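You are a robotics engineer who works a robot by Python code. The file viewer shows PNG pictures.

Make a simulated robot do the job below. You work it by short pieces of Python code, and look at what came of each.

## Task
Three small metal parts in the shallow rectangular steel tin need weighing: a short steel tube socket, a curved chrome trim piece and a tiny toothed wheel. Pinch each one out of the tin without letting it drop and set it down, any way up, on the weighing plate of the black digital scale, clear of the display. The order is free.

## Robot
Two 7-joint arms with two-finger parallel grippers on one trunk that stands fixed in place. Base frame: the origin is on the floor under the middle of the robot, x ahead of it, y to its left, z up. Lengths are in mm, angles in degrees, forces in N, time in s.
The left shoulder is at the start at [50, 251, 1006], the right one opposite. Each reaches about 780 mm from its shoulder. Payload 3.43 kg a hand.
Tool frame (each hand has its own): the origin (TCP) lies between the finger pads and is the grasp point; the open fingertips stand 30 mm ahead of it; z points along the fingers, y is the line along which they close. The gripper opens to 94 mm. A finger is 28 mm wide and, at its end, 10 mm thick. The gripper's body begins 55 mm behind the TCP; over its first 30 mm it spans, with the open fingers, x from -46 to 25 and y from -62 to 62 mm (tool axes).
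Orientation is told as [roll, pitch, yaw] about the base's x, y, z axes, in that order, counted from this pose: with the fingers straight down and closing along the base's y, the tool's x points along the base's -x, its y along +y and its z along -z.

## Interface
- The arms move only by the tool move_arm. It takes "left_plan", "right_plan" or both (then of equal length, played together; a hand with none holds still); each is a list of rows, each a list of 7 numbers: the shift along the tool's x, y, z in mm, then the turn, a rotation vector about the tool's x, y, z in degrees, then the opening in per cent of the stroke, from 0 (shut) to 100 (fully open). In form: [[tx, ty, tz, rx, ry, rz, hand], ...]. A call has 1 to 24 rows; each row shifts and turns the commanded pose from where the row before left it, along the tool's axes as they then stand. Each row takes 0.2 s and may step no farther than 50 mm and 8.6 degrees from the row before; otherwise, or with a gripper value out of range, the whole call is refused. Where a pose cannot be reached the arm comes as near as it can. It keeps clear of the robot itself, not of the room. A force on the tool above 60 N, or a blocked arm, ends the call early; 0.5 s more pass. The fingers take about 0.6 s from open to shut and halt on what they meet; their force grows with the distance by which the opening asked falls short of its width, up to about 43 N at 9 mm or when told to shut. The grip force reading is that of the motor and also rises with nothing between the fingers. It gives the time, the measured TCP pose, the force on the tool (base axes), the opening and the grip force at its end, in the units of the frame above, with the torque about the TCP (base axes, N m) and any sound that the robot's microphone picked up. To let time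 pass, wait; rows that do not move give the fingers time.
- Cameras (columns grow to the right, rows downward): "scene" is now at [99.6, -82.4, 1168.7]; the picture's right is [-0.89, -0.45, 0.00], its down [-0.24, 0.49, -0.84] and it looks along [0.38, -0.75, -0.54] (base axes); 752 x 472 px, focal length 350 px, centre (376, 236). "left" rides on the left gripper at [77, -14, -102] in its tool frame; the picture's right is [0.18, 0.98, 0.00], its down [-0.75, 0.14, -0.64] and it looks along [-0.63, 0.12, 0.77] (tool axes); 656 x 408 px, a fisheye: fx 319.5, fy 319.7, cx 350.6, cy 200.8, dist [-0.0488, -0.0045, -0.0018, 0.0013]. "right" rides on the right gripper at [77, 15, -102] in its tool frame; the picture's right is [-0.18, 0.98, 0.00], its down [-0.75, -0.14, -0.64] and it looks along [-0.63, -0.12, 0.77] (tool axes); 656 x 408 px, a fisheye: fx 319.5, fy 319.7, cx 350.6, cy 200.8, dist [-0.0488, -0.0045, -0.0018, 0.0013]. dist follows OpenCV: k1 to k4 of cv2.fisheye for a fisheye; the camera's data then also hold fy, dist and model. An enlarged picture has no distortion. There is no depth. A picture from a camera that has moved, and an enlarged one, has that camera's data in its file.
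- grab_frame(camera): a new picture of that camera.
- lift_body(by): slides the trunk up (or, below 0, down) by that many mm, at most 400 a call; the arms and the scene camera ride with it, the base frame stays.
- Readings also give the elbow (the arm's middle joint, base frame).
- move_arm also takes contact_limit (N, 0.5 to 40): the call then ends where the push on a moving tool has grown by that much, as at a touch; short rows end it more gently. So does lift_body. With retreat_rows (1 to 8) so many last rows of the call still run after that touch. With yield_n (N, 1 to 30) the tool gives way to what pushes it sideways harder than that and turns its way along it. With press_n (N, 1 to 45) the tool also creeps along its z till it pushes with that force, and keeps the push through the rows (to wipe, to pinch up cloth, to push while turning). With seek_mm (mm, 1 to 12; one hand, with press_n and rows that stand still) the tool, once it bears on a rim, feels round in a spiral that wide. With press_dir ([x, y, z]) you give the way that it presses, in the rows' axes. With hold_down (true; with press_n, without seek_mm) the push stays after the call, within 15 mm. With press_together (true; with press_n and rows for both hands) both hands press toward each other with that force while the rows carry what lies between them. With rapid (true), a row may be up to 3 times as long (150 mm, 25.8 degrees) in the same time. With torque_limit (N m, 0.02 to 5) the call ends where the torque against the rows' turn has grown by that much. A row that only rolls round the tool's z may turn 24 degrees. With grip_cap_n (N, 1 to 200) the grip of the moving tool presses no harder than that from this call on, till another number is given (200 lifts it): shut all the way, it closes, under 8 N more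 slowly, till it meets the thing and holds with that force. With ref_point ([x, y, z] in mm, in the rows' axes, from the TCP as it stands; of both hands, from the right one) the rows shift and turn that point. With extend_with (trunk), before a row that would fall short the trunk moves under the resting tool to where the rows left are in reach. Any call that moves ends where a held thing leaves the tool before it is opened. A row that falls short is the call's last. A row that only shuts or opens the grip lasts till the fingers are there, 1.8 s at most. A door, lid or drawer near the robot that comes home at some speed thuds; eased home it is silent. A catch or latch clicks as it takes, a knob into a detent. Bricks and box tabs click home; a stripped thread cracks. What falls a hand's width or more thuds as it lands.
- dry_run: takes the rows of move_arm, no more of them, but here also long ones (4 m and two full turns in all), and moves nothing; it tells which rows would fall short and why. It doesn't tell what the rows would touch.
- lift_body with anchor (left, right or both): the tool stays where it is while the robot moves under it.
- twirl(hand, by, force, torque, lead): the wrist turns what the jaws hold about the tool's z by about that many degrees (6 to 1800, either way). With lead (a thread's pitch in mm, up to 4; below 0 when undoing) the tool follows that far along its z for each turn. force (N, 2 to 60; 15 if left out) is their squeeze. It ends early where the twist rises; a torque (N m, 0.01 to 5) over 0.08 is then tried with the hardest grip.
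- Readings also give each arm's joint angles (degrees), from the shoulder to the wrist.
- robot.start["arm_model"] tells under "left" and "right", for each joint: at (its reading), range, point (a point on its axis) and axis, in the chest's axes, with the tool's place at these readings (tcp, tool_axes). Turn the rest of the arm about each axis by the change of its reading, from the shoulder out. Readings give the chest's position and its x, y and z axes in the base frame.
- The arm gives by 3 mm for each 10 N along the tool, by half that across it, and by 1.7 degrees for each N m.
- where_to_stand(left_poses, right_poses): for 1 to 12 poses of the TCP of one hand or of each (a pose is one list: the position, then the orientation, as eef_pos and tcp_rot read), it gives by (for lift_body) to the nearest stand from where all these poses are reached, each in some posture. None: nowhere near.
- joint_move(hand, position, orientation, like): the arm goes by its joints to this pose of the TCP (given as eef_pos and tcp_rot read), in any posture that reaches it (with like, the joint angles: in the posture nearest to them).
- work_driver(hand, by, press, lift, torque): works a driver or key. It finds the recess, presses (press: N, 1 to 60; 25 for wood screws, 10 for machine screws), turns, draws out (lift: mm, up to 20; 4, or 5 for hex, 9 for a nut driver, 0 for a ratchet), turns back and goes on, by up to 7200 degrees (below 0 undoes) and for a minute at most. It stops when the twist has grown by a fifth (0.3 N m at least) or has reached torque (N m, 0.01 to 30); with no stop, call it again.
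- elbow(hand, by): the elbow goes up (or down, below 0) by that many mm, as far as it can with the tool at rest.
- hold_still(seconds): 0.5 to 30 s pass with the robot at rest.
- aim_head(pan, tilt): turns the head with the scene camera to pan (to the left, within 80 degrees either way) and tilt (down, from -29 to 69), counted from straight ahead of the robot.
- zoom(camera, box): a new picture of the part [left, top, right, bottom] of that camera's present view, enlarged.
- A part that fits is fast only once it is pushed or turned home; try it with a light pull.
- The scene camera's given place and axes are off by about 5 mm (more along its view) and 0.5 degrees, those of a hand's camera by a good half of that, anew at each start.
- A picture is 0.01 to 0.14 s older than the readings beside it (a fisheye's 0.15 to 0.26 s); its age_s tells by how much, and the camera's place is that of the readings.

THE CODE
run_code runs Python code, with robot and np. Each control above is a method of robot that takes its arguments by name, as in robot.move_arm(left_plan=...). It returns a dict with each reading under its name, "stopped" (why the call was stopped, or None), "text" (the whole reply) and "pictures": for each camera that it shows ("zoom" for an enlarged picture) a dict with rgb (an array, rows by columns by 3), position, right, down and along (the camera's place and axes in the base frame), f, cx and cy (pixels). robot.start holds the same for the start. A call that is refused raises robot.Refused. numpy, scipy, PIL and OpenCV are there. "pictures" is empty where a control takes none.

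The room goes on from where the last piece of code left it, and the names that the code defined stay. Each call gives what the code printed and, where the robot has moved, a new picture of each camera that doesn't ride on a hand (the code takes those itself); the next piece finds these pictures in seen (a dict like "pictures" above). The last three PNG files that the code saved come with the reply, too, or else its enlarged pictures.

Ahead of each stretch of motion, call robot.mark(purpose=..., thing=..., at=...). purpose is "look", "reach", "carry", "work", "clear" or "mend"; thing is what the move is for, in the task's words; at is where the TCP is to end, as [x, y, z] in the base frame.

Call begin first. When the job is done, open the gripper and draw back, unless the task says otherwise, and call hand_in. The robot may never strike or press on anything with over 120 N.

Request:
begin()

```text
The code runs in /workdir/runs/start0.
time_s: 0.0
left_eef_pos: [403.7, -5.2, 1051.0]
left_tcp_rot: [0.0, 0.0, 0.0]
left_contact_force: [0.7, 0.4, -0.1]
left_torque: [-0.01, 0.01, 0.01]
left_width: 93.9
left_grasp_force: 0.2
left_joint angles: [111.2, 2.4, -71.7, 72.6, -74.0, 113.7, -103.0]
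left_elbow: [324.2, 246.8, 1120.2]
right_eef_pos: [298.6, -365.1, 972.3]
right_tcp_rot: [0.1, -0.1, -0.1]
right_contact_force: [-0.7, 0.0, 0.0]
right_torque: [0.04, -0.02, -0.03]
right_width: 94.3
right_grasp_force: 0.1
right_joint angles: [1.6, 109.8, 22.1, 122.8, -60.3, 97.8, -141.4]
right_elbow: [64.5, -529.1, 1115.1]
trunk travel left (down, up): [-221.0, 211.0]
chest position: [0.1, -0.9, 1005.7]
chest axes: [[1.0, 0.0, 0.0], [0.0, 1.0, 0.0], [0.0, 0.0, 1.0]]
head pan, tilt: [-63.4, 32.9]
at 0 s; pictures: scene
```

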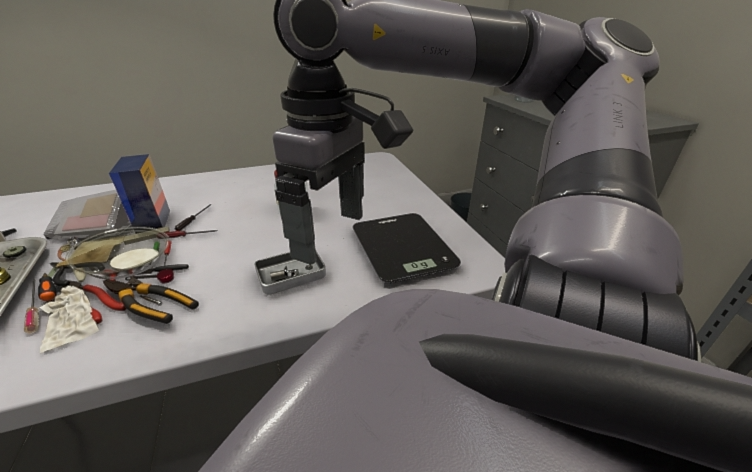

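```python
from PIL import Image
def save(p,n):
    Image.fromarray(p['rgb']).save(n)
def cam(p): return {k:(np.round(v,4).tolist() if not isinstance(v,str) else v) for k,v in p.items() if k!='rgb'}
r=robot.zoom(camera='scene',box=[240,230,340,305]); z1=r['pictures']['zoom']; save(z1,'a.png'); print(cam(z1), z1['rgb'].shape)
r=robot.zoom(camera='scene',box=[340,200,480,300]); z2=r['pictures']['zoom']; save(z2,'b.png'); print(cam(z2))
r=robot.grab_frame(camera='right'); h0=r['pictures']['right']; save(h0,'c.png'); print(cam(h0))
print(robot.start.keys()); print(cam(robot.start['pictures']['scene']))
print(robot.start['arm_model']['right'])
```

```text
{'position': [99.6, -82.4, 1168.7], 'right': [-0.8944, -0.4473, 0.0], 'down': [-0.2433, 0.4864, -0.8392], 'along': [0.3754, -0.7505, -0.5439], 'f': 2201.7, 'cx': 917.2, 'cy': 37.8, 'age_s': 0.097} (472, 752, 3)
{'position': [99.6, -82.4, 1168.7], 'right': [-0.8944, -0.4473, 0.0], 'down': [-0.2433, 0.4864, -0.8392], 'along': [0.3754, -0.7505, -0.5439], 'f': 1651.2, 'cx': 215.5, 'cy': 169.9, 'age_s': 0.097}
{'position': [220.7, -351.9, 1074.1], 'right': [0.1839, 0.983, 0.002], 'down': [0.7537, -0.1424, 0.6417], 'along': [0.631, -0.1166, -0.7669], 'f': 319.5, 'cx': 350.6, 'cy': 200.8, 'fy': 319.7, 'dist': [-0.0488, -0.0045, -0.0018, 0.0013], 'model': 'fisheye', 'age_s': 0.198}
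dict_keys(['stopped', 'text', 'time_s', 'left_eef_pos', 'left_tcp_rot', 'left_contact_force', 'left_torque', 'left_width', 'left_grasp_force', 'left_joint angles', 'left_elbow', 'right_eef_pos', 'right_tcp_rot', 'right_contact_force', 'right_torque', 'right_width', 'right_grasp_force', 'right_joint angles', 'right_elbow', 'trunk travel left (down, up)', 'chest position', 'chest axes', 'head pan, tilt', 'pictures', 'arm_model'])
{'position': [99.6, -82.4, 1168.7], 'right': [-0.8944, -0.4473, 0.0], 'down': [-0.2433, 0.4864, -0.8392], 'along': [0.3754, -0.7505, -0.5439], 'f': 349.8, 'cx': 376.0, 'cy': 236.0, 'age_s': 0.097}
{'at': [1.58, 109.82, 22.1, 122.83, -60.34, 97.78, -141.42], 'range': [[-66.0, 170.0], [-23.0, 147.0], [-147.0, 147.0], [2.0, 144.0], [-164.0, 164.0], [-115.0, 115.0], [-172.0, 172.0]], 'point': [[50.0, -186.7, 0.0], [50.0, -251.1, 0.0], [49.2, -335.1, 30.3], [65.5, -528.6, 108.5], [146.8, -486.1, 130.7], [298.5, -365.2, 157.2], [298.5, -365.2, 102.2]], 'axis': [[0.0, -1.0, 0.0], [-0.9996, 0.0, -0.0276], [-0.0094, -0.9407, 0.339], [-0.4002, 0.3142, 0.8609], [0.7751, 0.6173, 0.135], [-0.623, 0.7823, -0.0002], [-0.0001, -0.0004, -1.0]], 'slides': [False, False, False, False, False, False, False], 'tcp': [298.5, -365.3, -32.8], 'tool_axes': [[-1.0, 0.0008, 0.0001], [0.0008, 1.0, -0.0004], [-0.0001, -0.0004, -1.0]]}
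at 0 s; pictures: a.png, b.png, c.png
```

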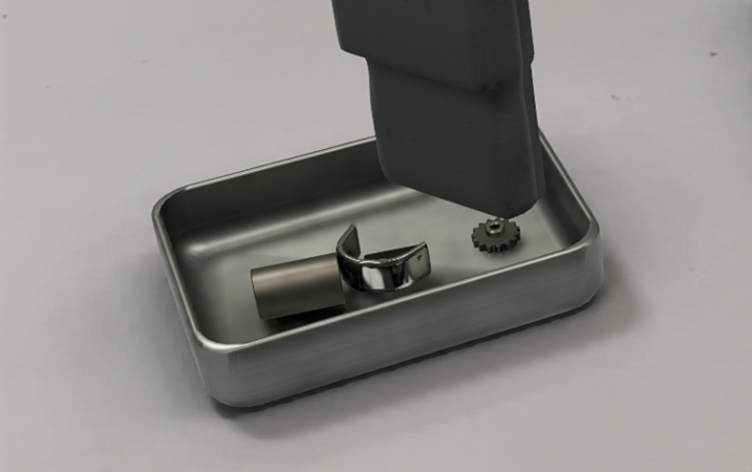

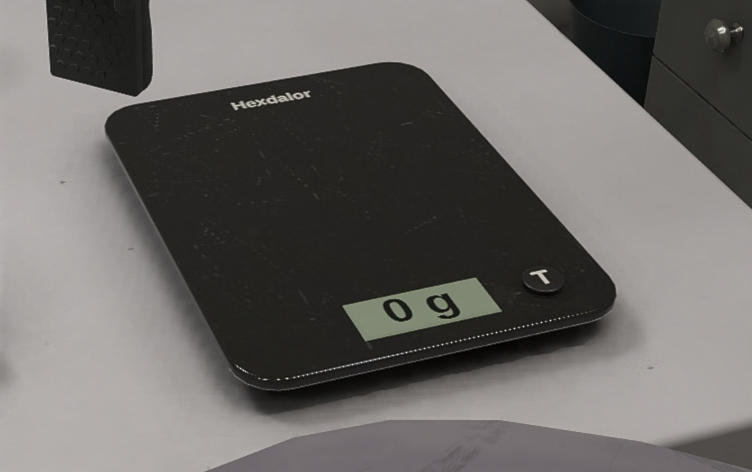

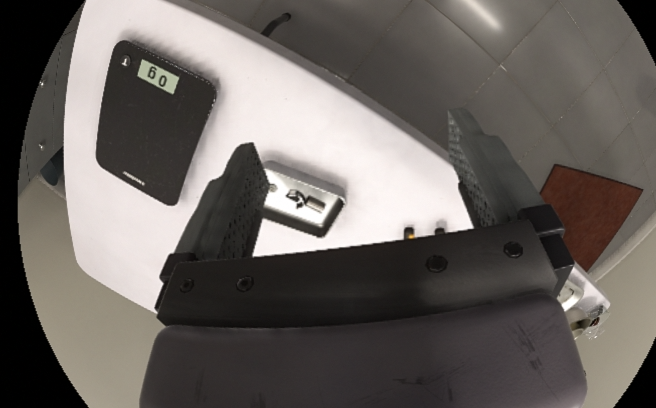

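```python
r=robot.zoom(camera='right',box=[250,150,360,245]); z3=r['pictures']['zoom']; save(z3,'a.png'); print(cam(z3), z3['rgb'].shape)
r=robot.zoom(camera='right',box=[80,30,240,215]); z4=r['pictures']['zoom']; save(z4,'b.png'); print(cam(z4))
r=robot.grab_frame(camera='left'); l0=r['pictures']['left']; save(l0,'c.png'); print(cam(l0))
```

```text
{'position': [220.7, -351.9, 1074.1], 'right': [0.1839, 0.983, 0.002], 'down': [0.7537, -0.1424, 0.6417], 'along': [0.631, -0.1166, -0.7669], 'f': 1819.4, 'cx': 601.4, 'cy': 348.1, 'age_s': 0.198} (656, 656, 3)
{'position': [220.7, -351.9, 1074.1], 'right': [0.1839, 0.983, 0.002], 'down': [0.7537, -0.1424, 0.6417], 'along': [0.631, -0.1166, -0.7669], 'f': 559.4, 'cx': 859.0, 'cy': 580.9, 'age_s': 0.198}
{'position': [325.5, -19.6, 1152.7], 'right': [-0.1831, 0.9831, 0.0002], 'down': [0.7548, 0.1405, 0.6408], 'along': [0.6299, 0.1174, -0.7677], 'f': 319.5, 'cx': 350.6, 'cy': 200.8, 'fy': 319.7, 'dist': [-0.0488, -0.0045, -0.0018, 0.0013], 'model': 'fisheye', 'age_s': 0.206}
at 0 s; pictures: a.png, b.png, c.png
```

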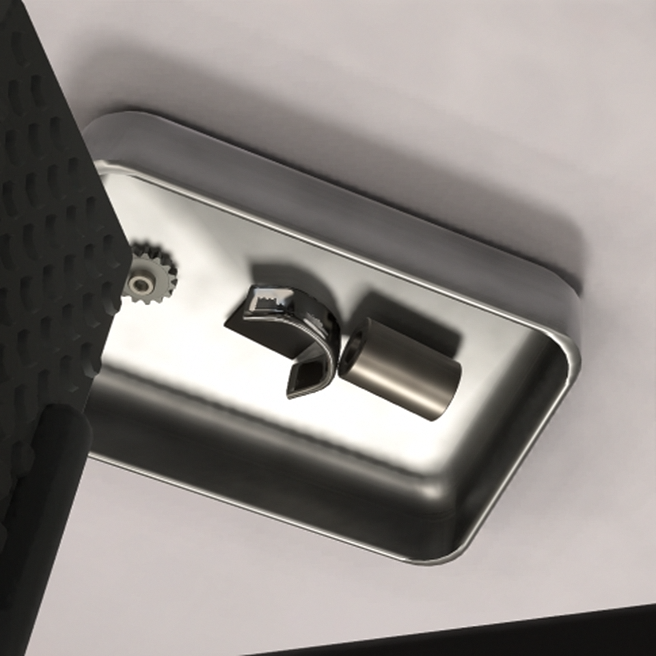

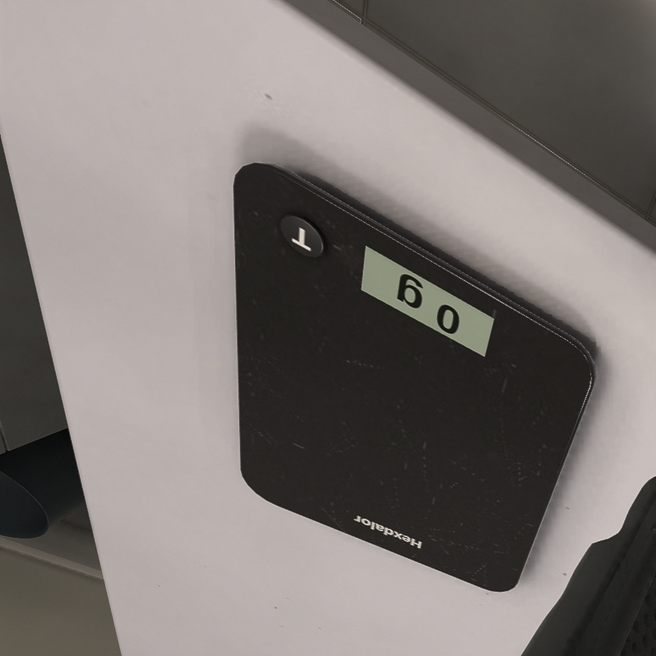

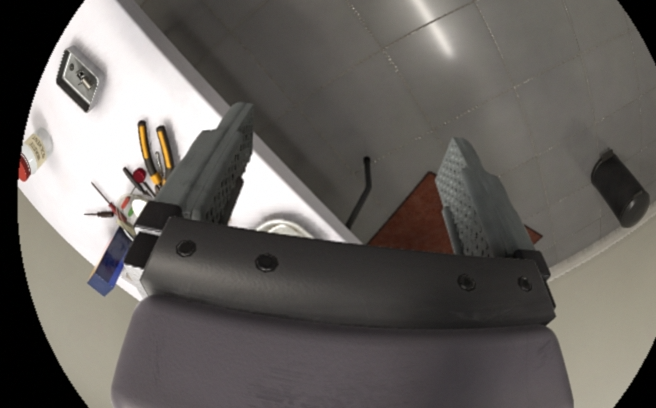

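```python
r=robot.zoom(camera='left',box=[45,40,115,120]); z5=r['pictures']['zoom']; save(z5,'a.png'); print(cam(z5), z5['rgb'].shape)
def ray(p,u,v):
    if p.get('model')=='fisheye':
        import cv2
        K=np.array([[p['f'],0,p['cx']],[0,p['fy'],p['cy']],[0,0,1]])
        x,y=cv2.fisheye.undistortPoints(np.array([[[u,v]]],float),K,np.array(p['dist']))[0,0]
    else:
        x=(u-p['cx'])/p['f']; y=(v-p['cy'])/p['f']
    d=np.array(p['right'])*x+np.array(p['down'])*y+np.array(p['along'])
    return np.array(p['position'],float), d/np.linalg.norm(d)
def tri(*obs):
    A=np.zeros((3,3));b=np.zeros(3);rs=[]
    for p,u,v in obs:
        o,d=ray(p,u,v);M=np.eye(3)-np.outer(d,d);A+=M;b+=M@o;rs.append((o,M))
    X=np.linalg.solve(A,b)
    return np.round(X,1),[round(float(np.linalg.norm(M@(X-o))),1) for o,M in rs]
def onz(p,u,v,z):
    o,d=ray(p,u,v);return o+d*(z-o[2])/d[2]
def proj(p,X):
    d=np.array(X,float)-np.array(p['position']);z=d@np.array(p['along'])
    return np.array([p['cx']+p['f']*(d@np.array(p['right']))/z,p['cy']+p['f']*(d@np.array(p['down']))/z])
print('gear hub',tri((z1,496,226),(z3,142,286)))
print('trim end A top',tri((z1,425,242),(z3,245,316)))
print('trim end B top',tri((z1,354,225),(z3,289,397)))
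print('T',tri((z2,542,276),(z4,302,238)))
for a,b in [((343,305),(485,356)),((476,278),(361,289)),((502,311),(365,246)),((366,341),(494,318))]:
    print('disp',tri((z2,*a),(z4,*b)))
print('logo',tri((z2,271,100),(z4,388,533)))
print('speck',tri((z2,651,368),(z4,268,97)))
```

```text
{'position': [325.5, -19.6, 1152.7], 'right': [-0.1831, 0.9831, 0.0002], 'down': [0.7548, 0.1405, 0.6408], 'along': [0.6299, 0.1174, -0.7677], 'f': 363.3, 'cx': 778.8, 'cy': 778.8, 'age_s': 0.206} (656, 656, 3)
gear hub (array([ 445.1, -494.8,  760.8]), [2.2, 2.2])
trim end A top (array([ 453.6, -473. ,  766.7]), [2.7, 2.7])
trim end B top (array([ 478.5, -471. ,  765.7]), [2.4, 2.4])
T (array([ 217.5, -604.3,  782.7]), [0.4, 0.4])
disp (array([ 280.7, -557.2,  779.1]), [1.3, 1.3])
disp (array([ 241.1, -596.4,  779.3]), [0.8, 0.8])
disp (array([ 225.7, -582.5,  777.9]), [0.7, 0.7])
disp (array([ 265.3, -542.9,  777.3]), [1.3, 1.3])
logo (array([ 368.7, -682. ,  781.6]), [2.0, 2.0])
speck (array([ 169.6, -597.2,  759.2]), [0.1, 0.1])
at 0 s; pictures: a.png
```

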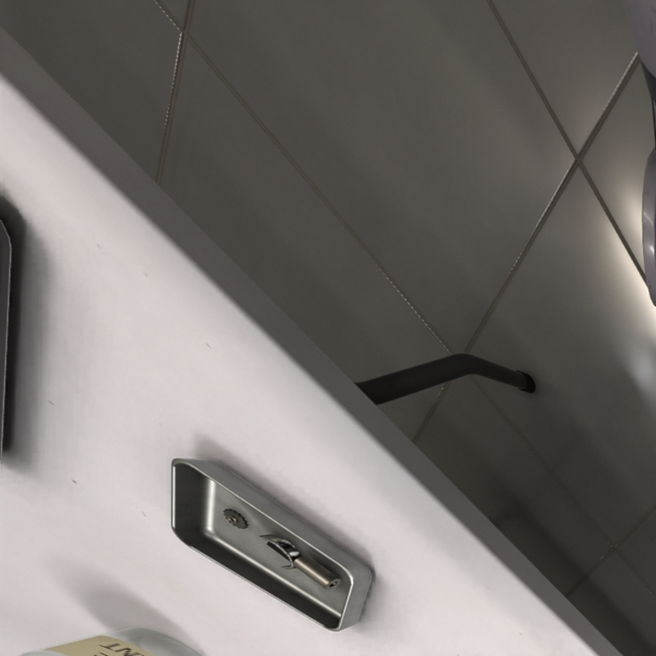

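```python
r=robot.zoom(camera='left',box=[68,62,98,92]); z6=r['pictures']['zoom']; save(z6,'a.png'); print(cam(z6), z6['rgb'].shape)
print('gear hub',tri((z1,496,226),(z3,142,286),(z5,233,518)), tri((z3,142,286),(z5,233,518)),tri((z1,496,226),(z5,233,518)))
r=robot.zoom(camera='scene',box=[265,250,325,288]); z7=r['pictures']['zoom']; save(z7,'b.png'); print(cam(z7))
r=robot.zoom(camera='right',box=[265,175,330,220]); z8=r['pictures']['zoom']; save(z8,'c.png'); print(cam(z8))
```

```text
{'position': [325.5, -19.6, 1152.7], 'right': [-0.1831, 0.9831, 0.0002], 'down': [0.7548, 0.1405, 0.6408], 'along': [0.6299, 0.1174, -0.7677], 'f': 1636.9, 'cx': 2547.0, 'cy': 1360.1, 'age_s': 0.206} (656, 656, 3)
gear hub (array([ 445. , -494.4,  758.2]), [4.0, 1.6, 4.2]) (array([ 445.3, -496.7,  753.5]), [2.1, 2.1]) (array([ 441.8, -486.9,  764.4]), [3.6, 3.6])
{'position': [99.6, -82.4, 1168.7], 'right': [-0.8944, -0.4473, 0.0], 'down': [-0.2433, 0.4864, -0.8392], 'along': [0.3754, -0.7505, -0.5439], 'f': 4345.4, 'cx': 1382.1, 'cy': -173.9, 'age_s': 0.097}
{'position': [220.7, -351.9, 1074.1], 'right': [0.1839, 0.983, 0.002], 'down': [0.7537, -0.1424, 0.6417], 'along': [0.631, -0.1166, -0.7669], 'f': 2447.2, 'cx': 744.9, 'cy': 354.1, 'age_s': 0.198}
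at 0 s; pictures: a.png, b.png, c.png
```

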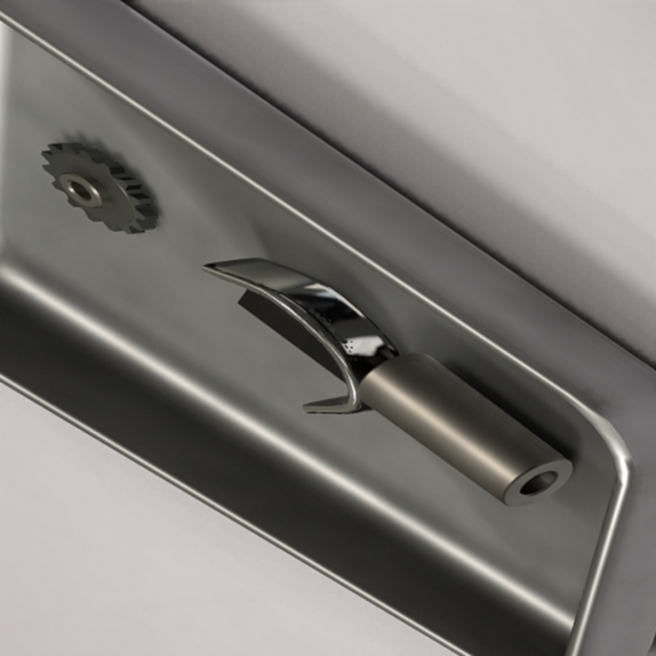

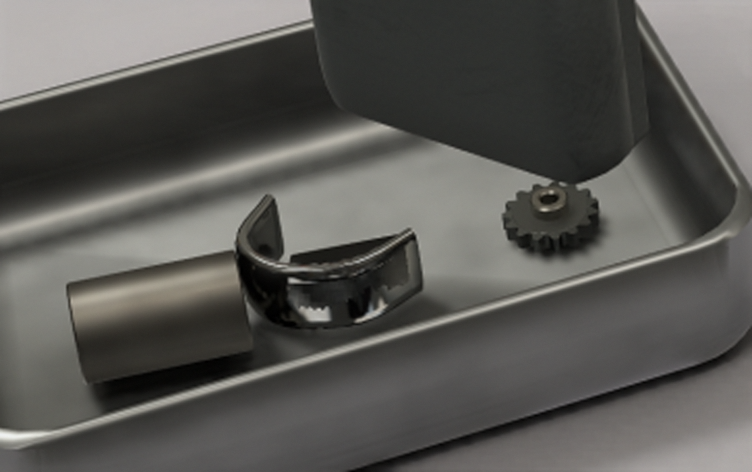

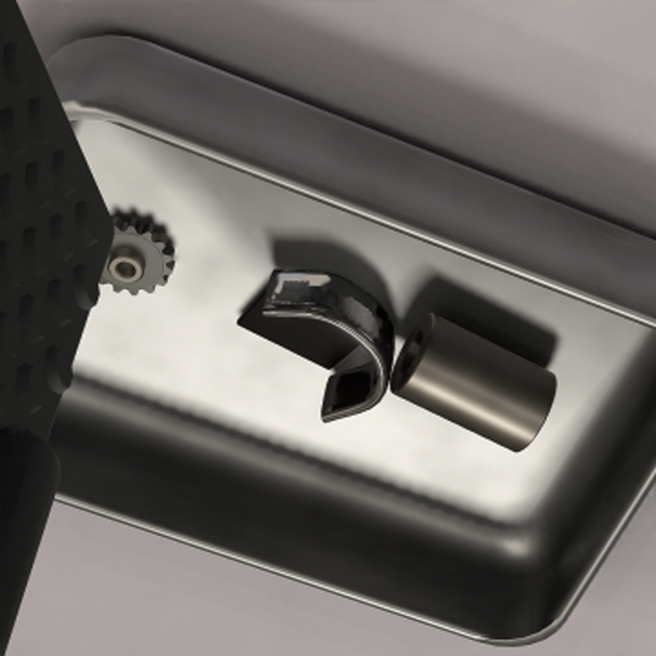

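```python
print('gear hub',tri((z7,548,198),(z8,124,268),(z6,79,190)), tri((z8,124,268),(z6,79,190)))
print('trimA',tri((z7,412,231),(z8,265,309),(z6,205,266)), tri((z8,265,309),(z6,205,266)))
print('trimB',tri((z7,270,196),(z8,324,420),(z6,304,408)), tri((z8,324,420),(z6,304,408)))
print('tab corner',tri((z8,237,322),(z6,238,302)))
import cv2
def top(p,z,c=(465,-470),half=75,s=6):
    n=2*half*s
    # image up = +x, right = -y
    xs=c[0]+half-(np.arange(n)+.5)/s; ys=c[1]+half-(np.arange(n)+.5)/s
    X,Y=np.meshgrid(xs,ys,indexing='ij')
    d=np.stack([X,Y,np.full_like(X,z)],-1)-np.array(p['position'])
    zz=d@np.array(p['along']);u=p['cx']+p['f']*(d@np.array(p['right']))/zz;v=p['cy']+p['f']*(d@np.array(p['down']))/zz
    im=cv2.remap(p['rgb'],u.astype('f4'),v.astype('f4'),cv2.INTER_CUBIC)
    im=np.ascontiguousarray(im)
    for x in range(int(np.ceil((c[0]-half)/10)*10),int(c[0]+half),10):
        r_=int((c[0]+half-x)*s); cv2.line(im,(0,r_),(12,r_),(255,0,0),1); cv2.putText(im,str(x),(14,r_+4),0,0.4,(255,0,0),1)
        for y in range(int(np.ceil((c[1]-half)/10)*10),int(c[1]+half),10):
            cv2.circle(im,(int((c[1]+half-y)*s),r_),1,(255,0,0),-1)
    for y in range(int(np.ceil((c[1]-half)/10)*10),int(c[1]+half),10):
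        c_=int((c[1]+half-y)*s); cv2.line(im,(c_,0),(c_,12),(255,0,0),1); cv2.putText(im,str(y),(c_-18,24),0,0.4,(255,0,0),1)
    return im
Image.fromarray(top(z3,775)).save('a.png');Image.fromarray(top(z1,775)).save('b.png');Image.fromarray(top(z5,775)).save('c.png')
```

```text
gear hub (array([ 445.5, -495.1,  758.2]), [3.8, 2.0, 3.0]) (array([ 445.6, -497.5,  753.8]), [1.1, 1.1])
trimA (array([ 453.4, -472.8,  764.3]), [3.9, 1.9, 3.1]) (array([ 453.6, -474.9,  760. ]), [1.1, 1.1])
trimB (array([ 478.4, -470.6,  763.9]), [3.7, 1.6, 3.1]) (array([ 478.6, -472.3,  760.1]), [1.2, 1.2])
tab corner (array([ 462.9, -484.3,  749.9]), [1.2, 1.2])
at 0 s; pictures: a.png, b.png, c.png
```

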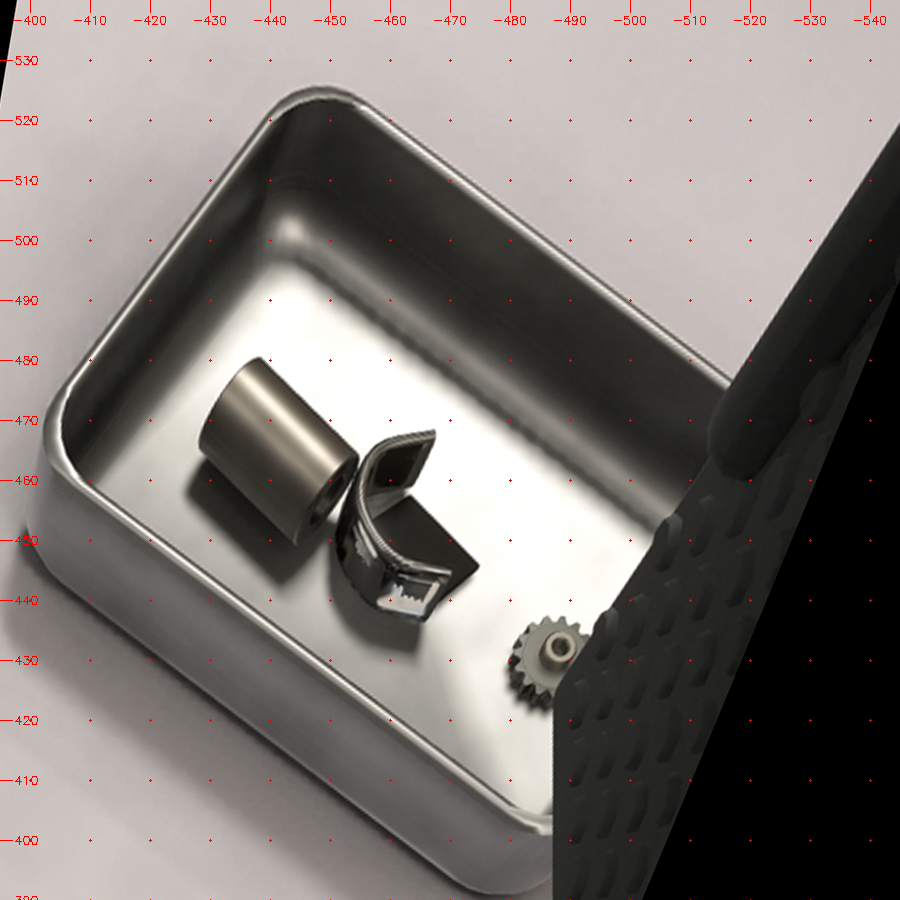

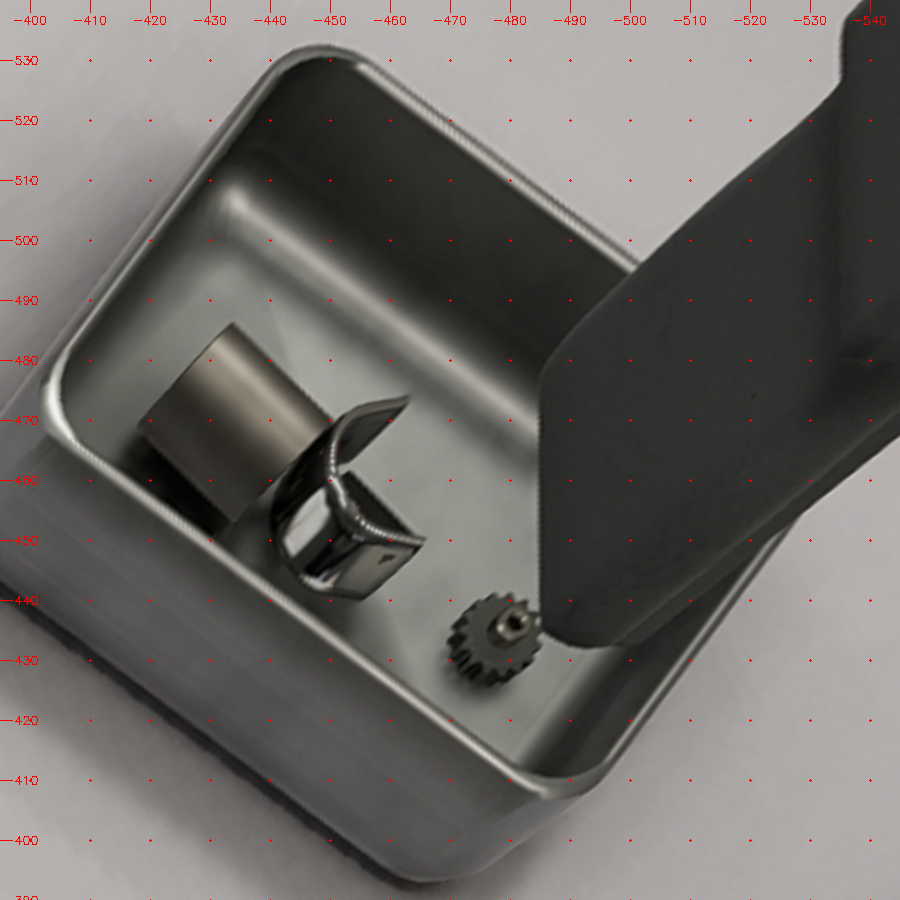

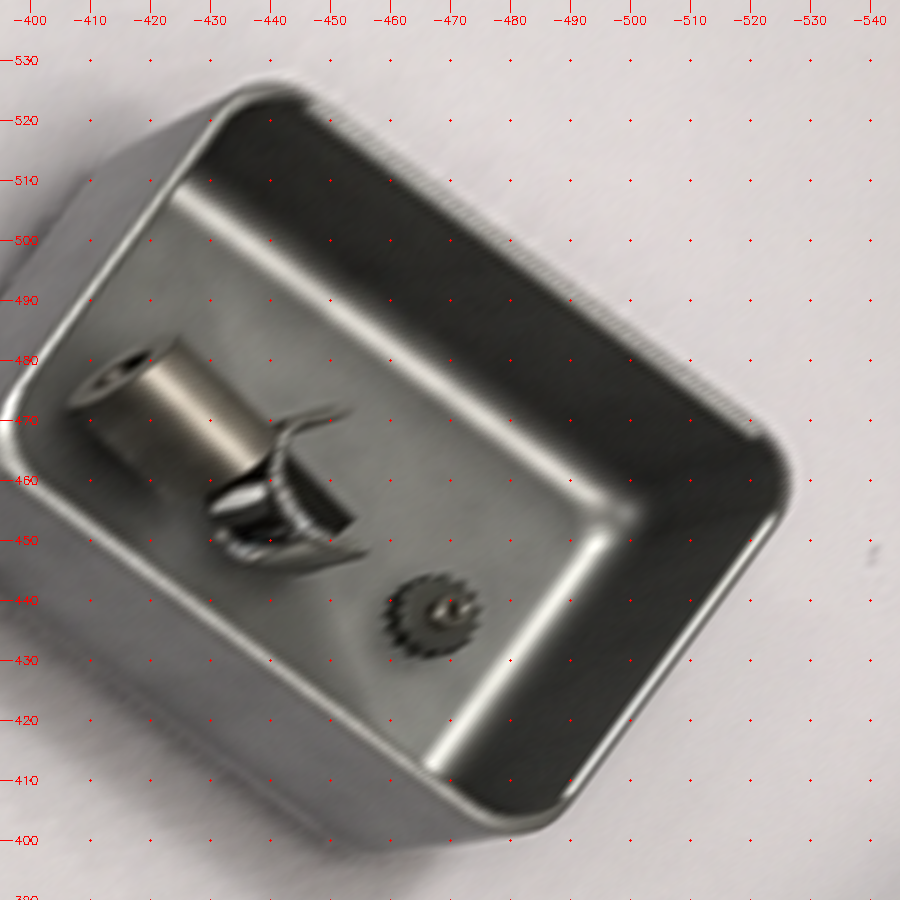

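```python
from scipy.spatial.transform import Rotation as Rot, Slerp
R0=np.diag([-1.,1,-1])
def RM(rpy): return Rot.from_euler('xyz',rpy,degrees=True).as_matrix()@R0
def rows_from(p,R,poses):
    rows=[];p=np.array(p,float)
    for q,Q,g in poses:
        t=R.T@(np.array(q,float)-p); w=Rot.from_matrix(R.T@Q).as_rotvec(degrees=True)
        rows.append([*map(float,t),*map(float,w),float(g)]);p=np.array(q,float);R=Q
    return rows
def ease(n):
    t=np.arange(1,n+1)/n
    return 0.5*(t*t*(3-2*t))+0.5*t
def line(p0,R0_,g0,p1,R1,g1,n,via=None):
    sl=Slerp([0,1],Rot.from_matrix([R0_,R1]));out=[]
    p0=np.array(p0,float);p1=np.array(p1,float)
    for s in ease(n):
        s=min(s,1.0)
        if via is None: p=p0+(p1-p0)*s
        else:
            P=[p0]+[np.array(v,float) for v in via]+[p1]
            while len(P)>1: P=[a+(b-a)*s for a,b in zip(P[:-1],P[1:])]
            p=P[0]
        out.append((p,sl(s).as_matrix(),g0+(g1-g0)*s))
    return out
st=robot.start
def pose(r): return np.array(r['right_eef_pos'],float),RM(r['right_tcp_rot'])
def show(r):
    print({k:r[k] for k in ['stopped','time_s','right_eef_pos','right_tcp_rot','right_contact_force','right_torque','right_width','right_grasp_force','right_joint angles','right_elbow','chest position'] if k in r})
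    extra=[l for l in r['text'].split('\n') if not any(l.startswith(k) for k in ['left_','right_','time_s','chest','trunk','head'])]
    print(extra)
p,R=pose(st)
for yaw in (46,-134):
    rows=rows_from(p,R,line(p,R,100,[480,-446,860],RM([0,0,yaw]),40,20))
    rows+= [[0,0,40,0,0,0,40]]*2
    d=robot.dry_run(right_plan=rows); print(yaw,d['text'])
print('bottle',onz(l0,43,137,749))
for uv in [(240,165),(597,355),(515,592),(240,485)]: print(onz(z4,*uv,772))
```

```text
46 right hand would fall short: row 11, 12, 13, 14, 15, 16, 17, 18, 19, 20 (row 11: joint 1, 7 at its end (1 is at the shoulder); short by 12.0 mm and 2.0 degrees; another posture of the arm reaches the last pose; with extend_with the robot looks for a place from which the rows are in reach)
-134 every row is in reach
bottle [ 600.08550422 -666.86435334  749.        ]
[ 188.4948327  -618.18524144  772.        ]
[ 291.44851032 -504.71685424  772.        ]
[ 433.80541819 -641.41016313  772.        ]
[ 323.20634726 -757.36545525  772.        ]
at 0 s; pictures: scene
```

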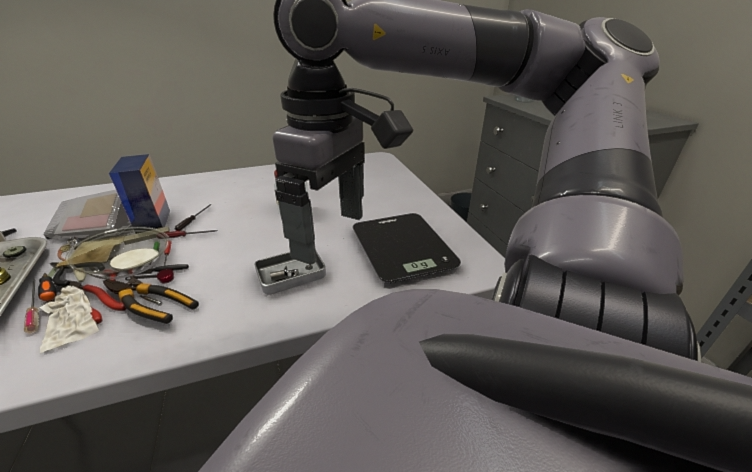

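```python
cmd={'p':p.copy(),'R':R.copy(),'g':100.}
def run(poses,**kw):
    global last
    rows=rows_from(cmd['p'],cmd['R'],poses)
    last=robot.move_arm(right_plan=rows,**kw)
    if last['stopped']:
        cmd['p'],cmd['R']=pose(last)
    else:
        cmd['p']=np.array(poses[-1][0],float);cmd['R']=poses[-1][1]
    cmd['g']=poses[-1][2]
    show(last);return last
def go(p1,yaw=None,g=None,n=6,via=None,**kw):
    R1=cmd['R'] if yaw is None else RM([0,0,yaw])
    return run(line(cmd['p'],cmd['R'],cmd['g'],p1,R1,cmd['g'] if g is None else g,n,via),**kw)
robot.mark(purpose='reach',thing='short steel tube socket',at=[481,-444,850])
go([481,-444,850],-134,36,21,via=[[440,-430,950]])
h1=robot.grab_frame(camera='right')['pictures']['right'];save(h1,'a.png');print(cam(h1))
```

```text
{'stopped': None, 'time_s': 4.8, 'right_eef_pos': [480.9, -445.2, 850.0], 'right_tcp_rot': [-0.1, -0.1, -133.9], 'right_contact_force': [0.5, 0.1, 0.3], 'right_torque': [-0.01, 0.0, 0.02], 'right_width': 34.0, 'right_grasp_force': 0.1, 'right_joint angles': [-44.0, 135.7, 16.9, 80.0, -48.8, 65.3, -40.8], 'right_elbow': [215.4, -456.9, 1147.5], 'chest position': [-1.2, 0.1, 1007.2]}
["right joints allow a turn about the tool's z of: [220.0, -140.0]"]
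{'position': [545.1, -398.8, 951.6], 'right': [0.5796, -0.8149, -0.0016], 'down': [-0.6231, -0.4445, 0.6436], 'along': [-0.5251, -0.3721, -0.7653], 'f': 319.5, 'cx': 350.6, 'cy': 200.8, 'fy': 319.7, 'dist': [-0.0488, -0.0045, -0.0018, 0.0013], 'model': 'fisheye', 'age_s': 0.226}
at 5 s; pictures: scene, a.png
```

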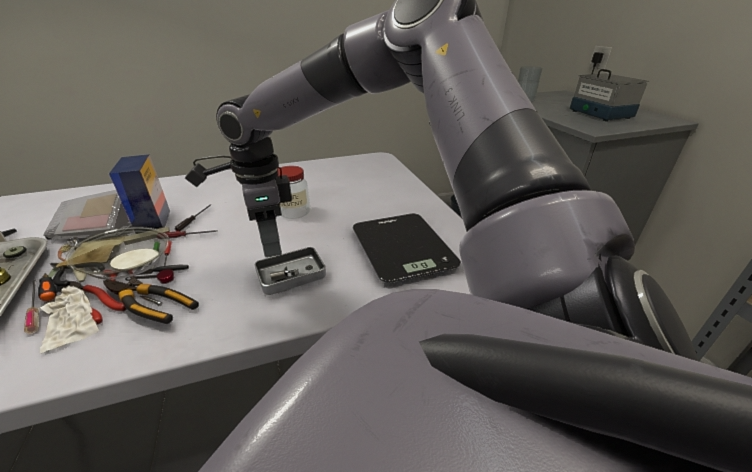

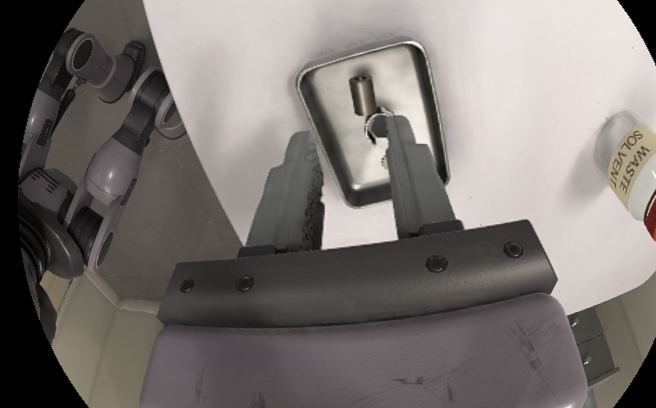

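```python
def Z(c,b,n):
    p=robot.zoom(camera=c,box=b)['pictures']['zoom']; save(p,n); print(cam(p)); return p
y1=Z('right',[285,30,465,210],'a.png')
y2=Z('right',[330,65,410,145],'b.png')
y3=Z('scene',[240,220,340,300],'c.png')
```

```text
{'position': [545.1, -398.8, 951.6], 'right': [0.5796, -0.8149, -0.0016], 'down': [-0.6231, -0.4445, 0.6436], 'along': [-0.5251, -0.3721, -0.7653], 'f': 976.3, 'cx': 233.4, 'cy': 626.2, 'age_s': 0.226}
{'position': [545.1, -398.8, 951.6], 'right': [0.5796, -0.8149, -0.0016], 'down': [-0.6231, -0.4445, 0.6436], 'along': [-0.5251, -0.3721, -0.7653], 'f': 2287.1, 'cx': 175.6, 'cy': 1060.4, 'age_s': 0.226}
{'position': [99.5, -82.3, 1169.4], 'right': [-0.8944, -0.4473, -0.0001], 'down': [-0.2432, 0.4864, -0.8392], 'along': [0.3754, -0.7505, -0.5438], 'f': 2064.1, 'cx': 883.4, 'cy': 94.4, 'age_s': 0.092}
at 5 s; pictures: a.png, b.png, c.png
```

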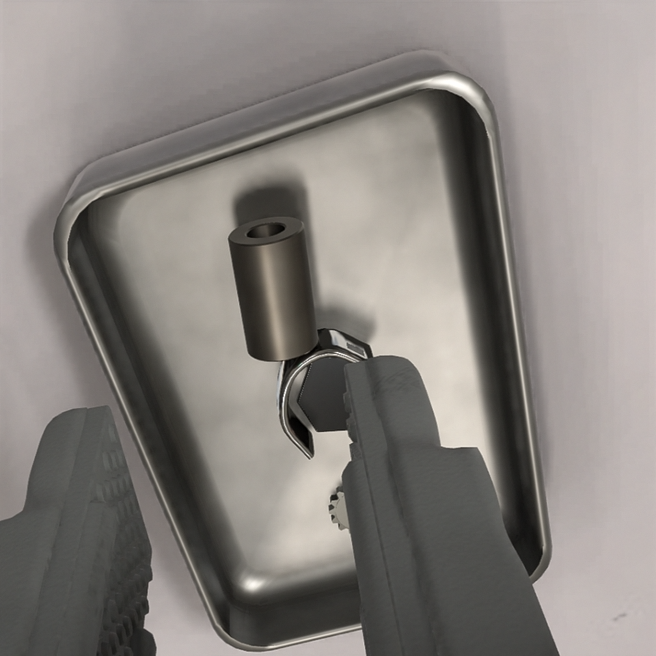

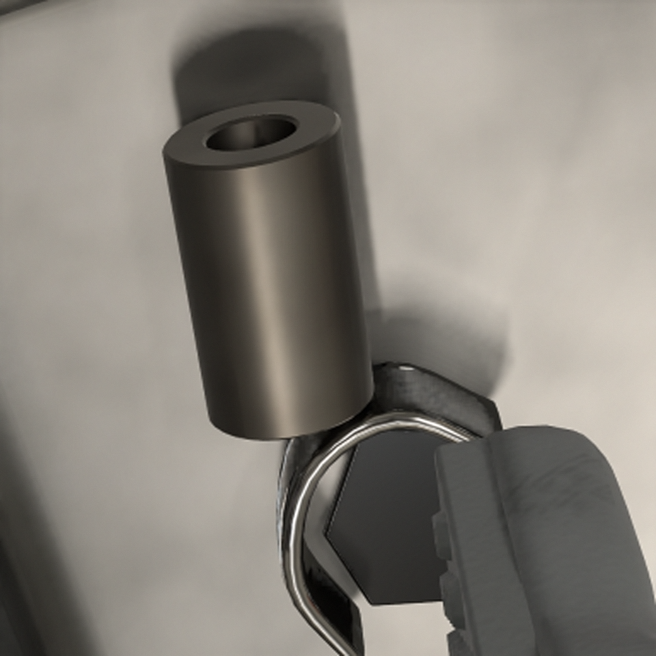

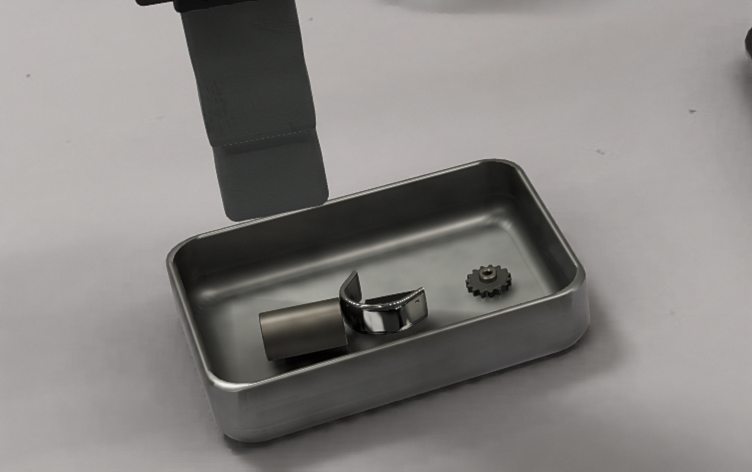

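```python
from scipy.optimize import least_squares
def corr(p,e):
    q=dict(p);A=np.array([p['right'],p['down'],p['along']],float).T
    q['position']=np.array(p['position'])+A@e[:3]
    B=A@Rot.from_rotvec(e[3:],degrees=True).as_matrix()
    q['right'],q['down'],q['along']=B[:,0],B[:,1],B[:,2];return q
obs={
'A':[('s',z7,412,231),('r',z8,265,309),('l',z6,205,266),('r',y1,311,457),('s',y3,422,289)],
'B':[('s',z7,270,196),('r',z8,324,420),('l',z6,304,408),('s',y3,356,272)],
'G':[('s',z7,548,198),('r',z8,124,268),('l',z6,79,190),('s',y3,488,271)],
'S1':[('r',y2,252,133),('l',z6,538,482)],
'H':[('r',z8,237,322),('l',z6,238,302)],
'T':[('s',z2,542,276),('r',z4,302,238)],
'd1':[('s',z2,343,305),('r',z4,485,356)],'d2':[('s',z2,476,278),('r',z4,361,289)],
'd3':[('s',z2,502,311),('r',z4,365,246)],'d4':[('s',z2,366,341),('r',z4,494,318)],
'sp':[('s',z2,651,368),('r',z4,268,97)],
'sp2':[('s',y3,692,111),('r',y1,620,617),('l',z5,143,514)],
}
def ba(obs,extra=None):
    names=list(obs);X0=[tri(*[o[1:] for o in obs[n]])[0] for n in names]
    def f(x):
        E={'s':x[:6],'r':x[6:12],'l':x[12:18]};res=[]
        res+=list(x[:6]/np.array([4,4,6,.4,.4,.4]));res+=list(x[6:12]/np.array([2.2,2.2,3,.25,.25,.25]));res+=list(x[12:18]/np.array([2.2,2.2,3,.25,.25,.25]))
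        P=dict(zip(names,x[18:].reshape(-1,3)))
        for n in names:
            for c,p,u,v in obs[n]:
                dist=np.linalg.norm(P[n]-p['position'])
                res+=list((proj(corr(p,E[c]),P[n])-[u,v])/p['f']*dist/0.6)
        if extra: res+=list(extra(E,P))
        return np.array(res)
    s=least_squares(f,np.r_[np.zeros(18),np.ravel(X0)],loss='soft_l1')
    C=np.linalg.inv(s.jac.T@s.jac)
    x=s.x;E={'s':x[:6],'r':x[6:12],'l':x[12:18]};P=dict(zip(names,x[18:].reshape(-1,3)))
    sd=np.sqrt(np.diag(C))[18:].reshape(-1,3)
    for i,n in enumerate(names): print(n,P[n].round(1),sd[i].round(1),[round(float(np.linalg.norm(proj(corr(p,E[c]),P[n])-[u,v])),1) for c,p,u,v in obs[n]])
    print({k:v.round(2) for k,v in E.items()})
    return E,P
E,P=ba(obs)
y4=Z('right',[270,100,340,170],'a.png')
y5=Z('right',[370,100,440,170],'b.png')
```

```text
A [ 459.7 -479.1  753.9] [0.7 0.9 3.1] [0.9, 1.6, 1.0, 2.4, 1.3]
B [ 484.7 -476.3  754. ] [0.9 1.1 3.2] [0.9, 2.5, 0.2, 1.0]
G [ 451.4 -501.6  747.9] [0.9 1.3 3.3] [2.9, 1.0, 0.2, 0.4]
S1 [ 493.8 -441.5  748.5] [0.8 1.  3.2] [2.3, 0.2]
H [ 468.8 -488.3  743.9] [0.9 1.3 3.3] [0.6, 0.2]
T [ 217.5 -621.9  763.3] [1.4 4.7 5.5] [0.0, 0.0]
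d1 [ 283.8 -571.5  760.4] [1.4 3.2 4.8] [0.1, 0.0]
d2 [ 242.4 -614.   759.3] [1.4 4.5 5.5] [0.6, 0.2]
d3 [ 226.1 -598.2  759. ] [1.4 4.1 5.3] [0.4, 0.1]
d4 [ 267.3 -555.7  759.5] [1.3 3.  4.6] [0.2, 0.1]
sp [ 167.2 -612.   741. ] [1.8 4.4 5.5] [0.5, 0.1]
sp2 [ 464.3 -588.3  739.6] [0.9 2.  3.7] [97.2, 1.4, 0.1]
{'s': array([ 3.63, -0.19, -2.16, -0.52, -0.06, -0.  ]), 'r': array([-1.56,  0.58,  0.82,  0.03,  0.08,  0.06]), 'l': array([ 0.43,  2.06,  3.04, -0.18, -0.01, -0.06])}
{'position': [545.1, -398.8, 951.6], 'right': [0.5796, -0.8149, -0.0016], 'down': [-0.6231, -0.4445, 0.6436], 'along': [-0.5251, -0.3721, -0.7653], 'f': 2447.2, 'cx': 698.5, 'cy': 858.1, 'age_s': 0.226}
{'position': [545.1, -398.8, 951.6], 'right': [0.5796, -0.8149, -0.0016], 'down': [-0.6231, -0.4445, 0.6436], 'along': [-0.5251, -0.3721, -0.7653], 'f': 2447.2, 'cx': -115.0, 'cy': 860.8, 'age_s': 0.226}
at 5 s; pictures: a.png, b.png
```

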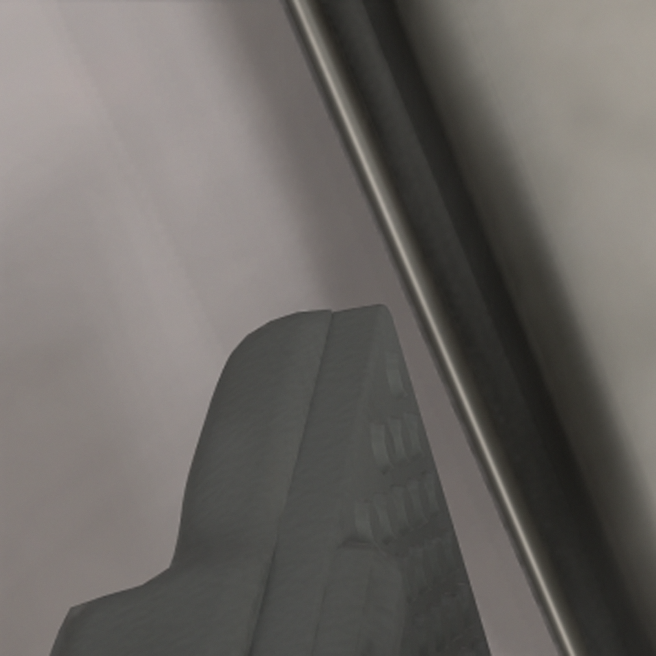

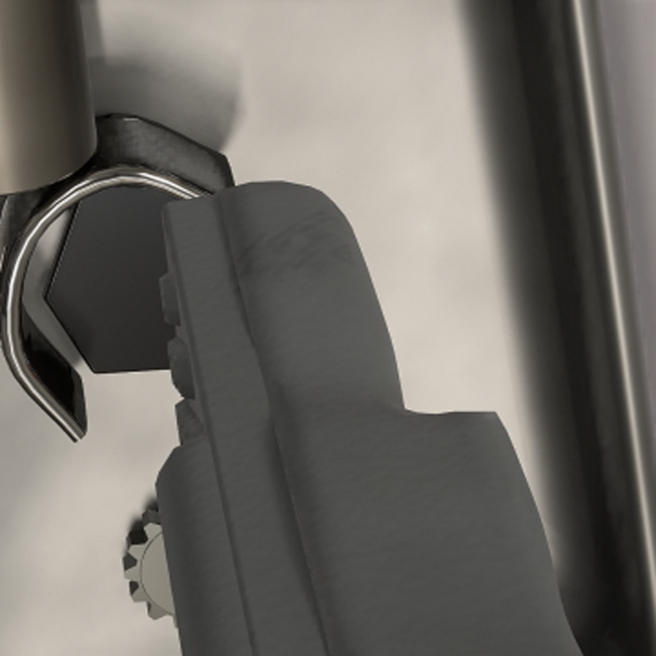

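```python
obs['sp2']=[('r',y1,620,617),('l',z5,143,514)]
obs['sp2'].append(('s',y3,601,152))
E,P=ba(obs)
def gam(im,g=0.6): return (255*(im/255.)**g).astype('u1')
c=(474,-472)
ims=[gam(top(corr(p_,E[k]),743,c,40,7)) for k,p_ in [('r',z8),('r',y1),('s',y3),('l',z6)]]
Image.fromarray(np.vstack([np.hstack(ims[:2]),np.hstack(ims[2:])])).save('a.png')
y6=robot.zoom(camera='scene',box=[280,262,304,280])['pictures']['zoom']
Image.fromarray(gam(y6['rgb'])).save('b.png')
y7=robot.zoom(camera='right',box=[358,104,398,152])['pictures']['zoom']
Image.fromarray(gam(y7['rgb'])).save('c.png')
```

```text
A [ 460.  -479.4  753.4] [0.7 0.7 3. ] [1.6, 0.8, 0.7, 1.1, 0.9]
B [ 485.2 -476.8  753.4] [0.8 1.  3.1] [0.5, 2.1, 0.1, 0.8]
G [ 451.9 -502.5  746.9] [0.8 1.1 3.2] [1.4, 1.1, 0.2, 1.3]
S1 [ 494.1 -441.4  748.4] [0.8 0.9 3.1] [0.8, 0.1]
H [ 469.3 -489.   743.1] [0.8 1.1 3.2] [0.6, 0.1]
T [ 217.  -623.   763.5] [1.4 4.7 5.4] [0.2, 0.1]
d1 [ 283.5 -572.4  760.4] [1.3 3.2 4.7] [0.1, 0.0]
d2 [ 241.9 -614.9  759.5] [1.3 4.4 5.3] [0.4, 0.1]
d3 [ 225.5 -599.3  759. ] [1.3 4.  5.1] [0.3, 0.1]
d4 [ 267.  -556.7  759.2] [1.2 2.9 4.6] [0.3, 0.1]
sp [ 166.5 -613.3  740.9] [1.7 4.3 5.4] [0.6, 0.1]
sp2 [ 464.6 -588.3  739. ] [0.9 1.5 3.4] [0.5, 0.2, 1.6]
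{'s': array([ 2.93,  4.31, -4.73, -0.09,  0.04, -0.1 ]), 'r': array([-0.99,  0.59,  0.11,  0.07, -0.02, -0.05]), 'l': array([-0.53,  2.08,  2.51, -0.24,  0.09, -0.01])}
at 5 s; pictures: a.png, b.png, c.png
```

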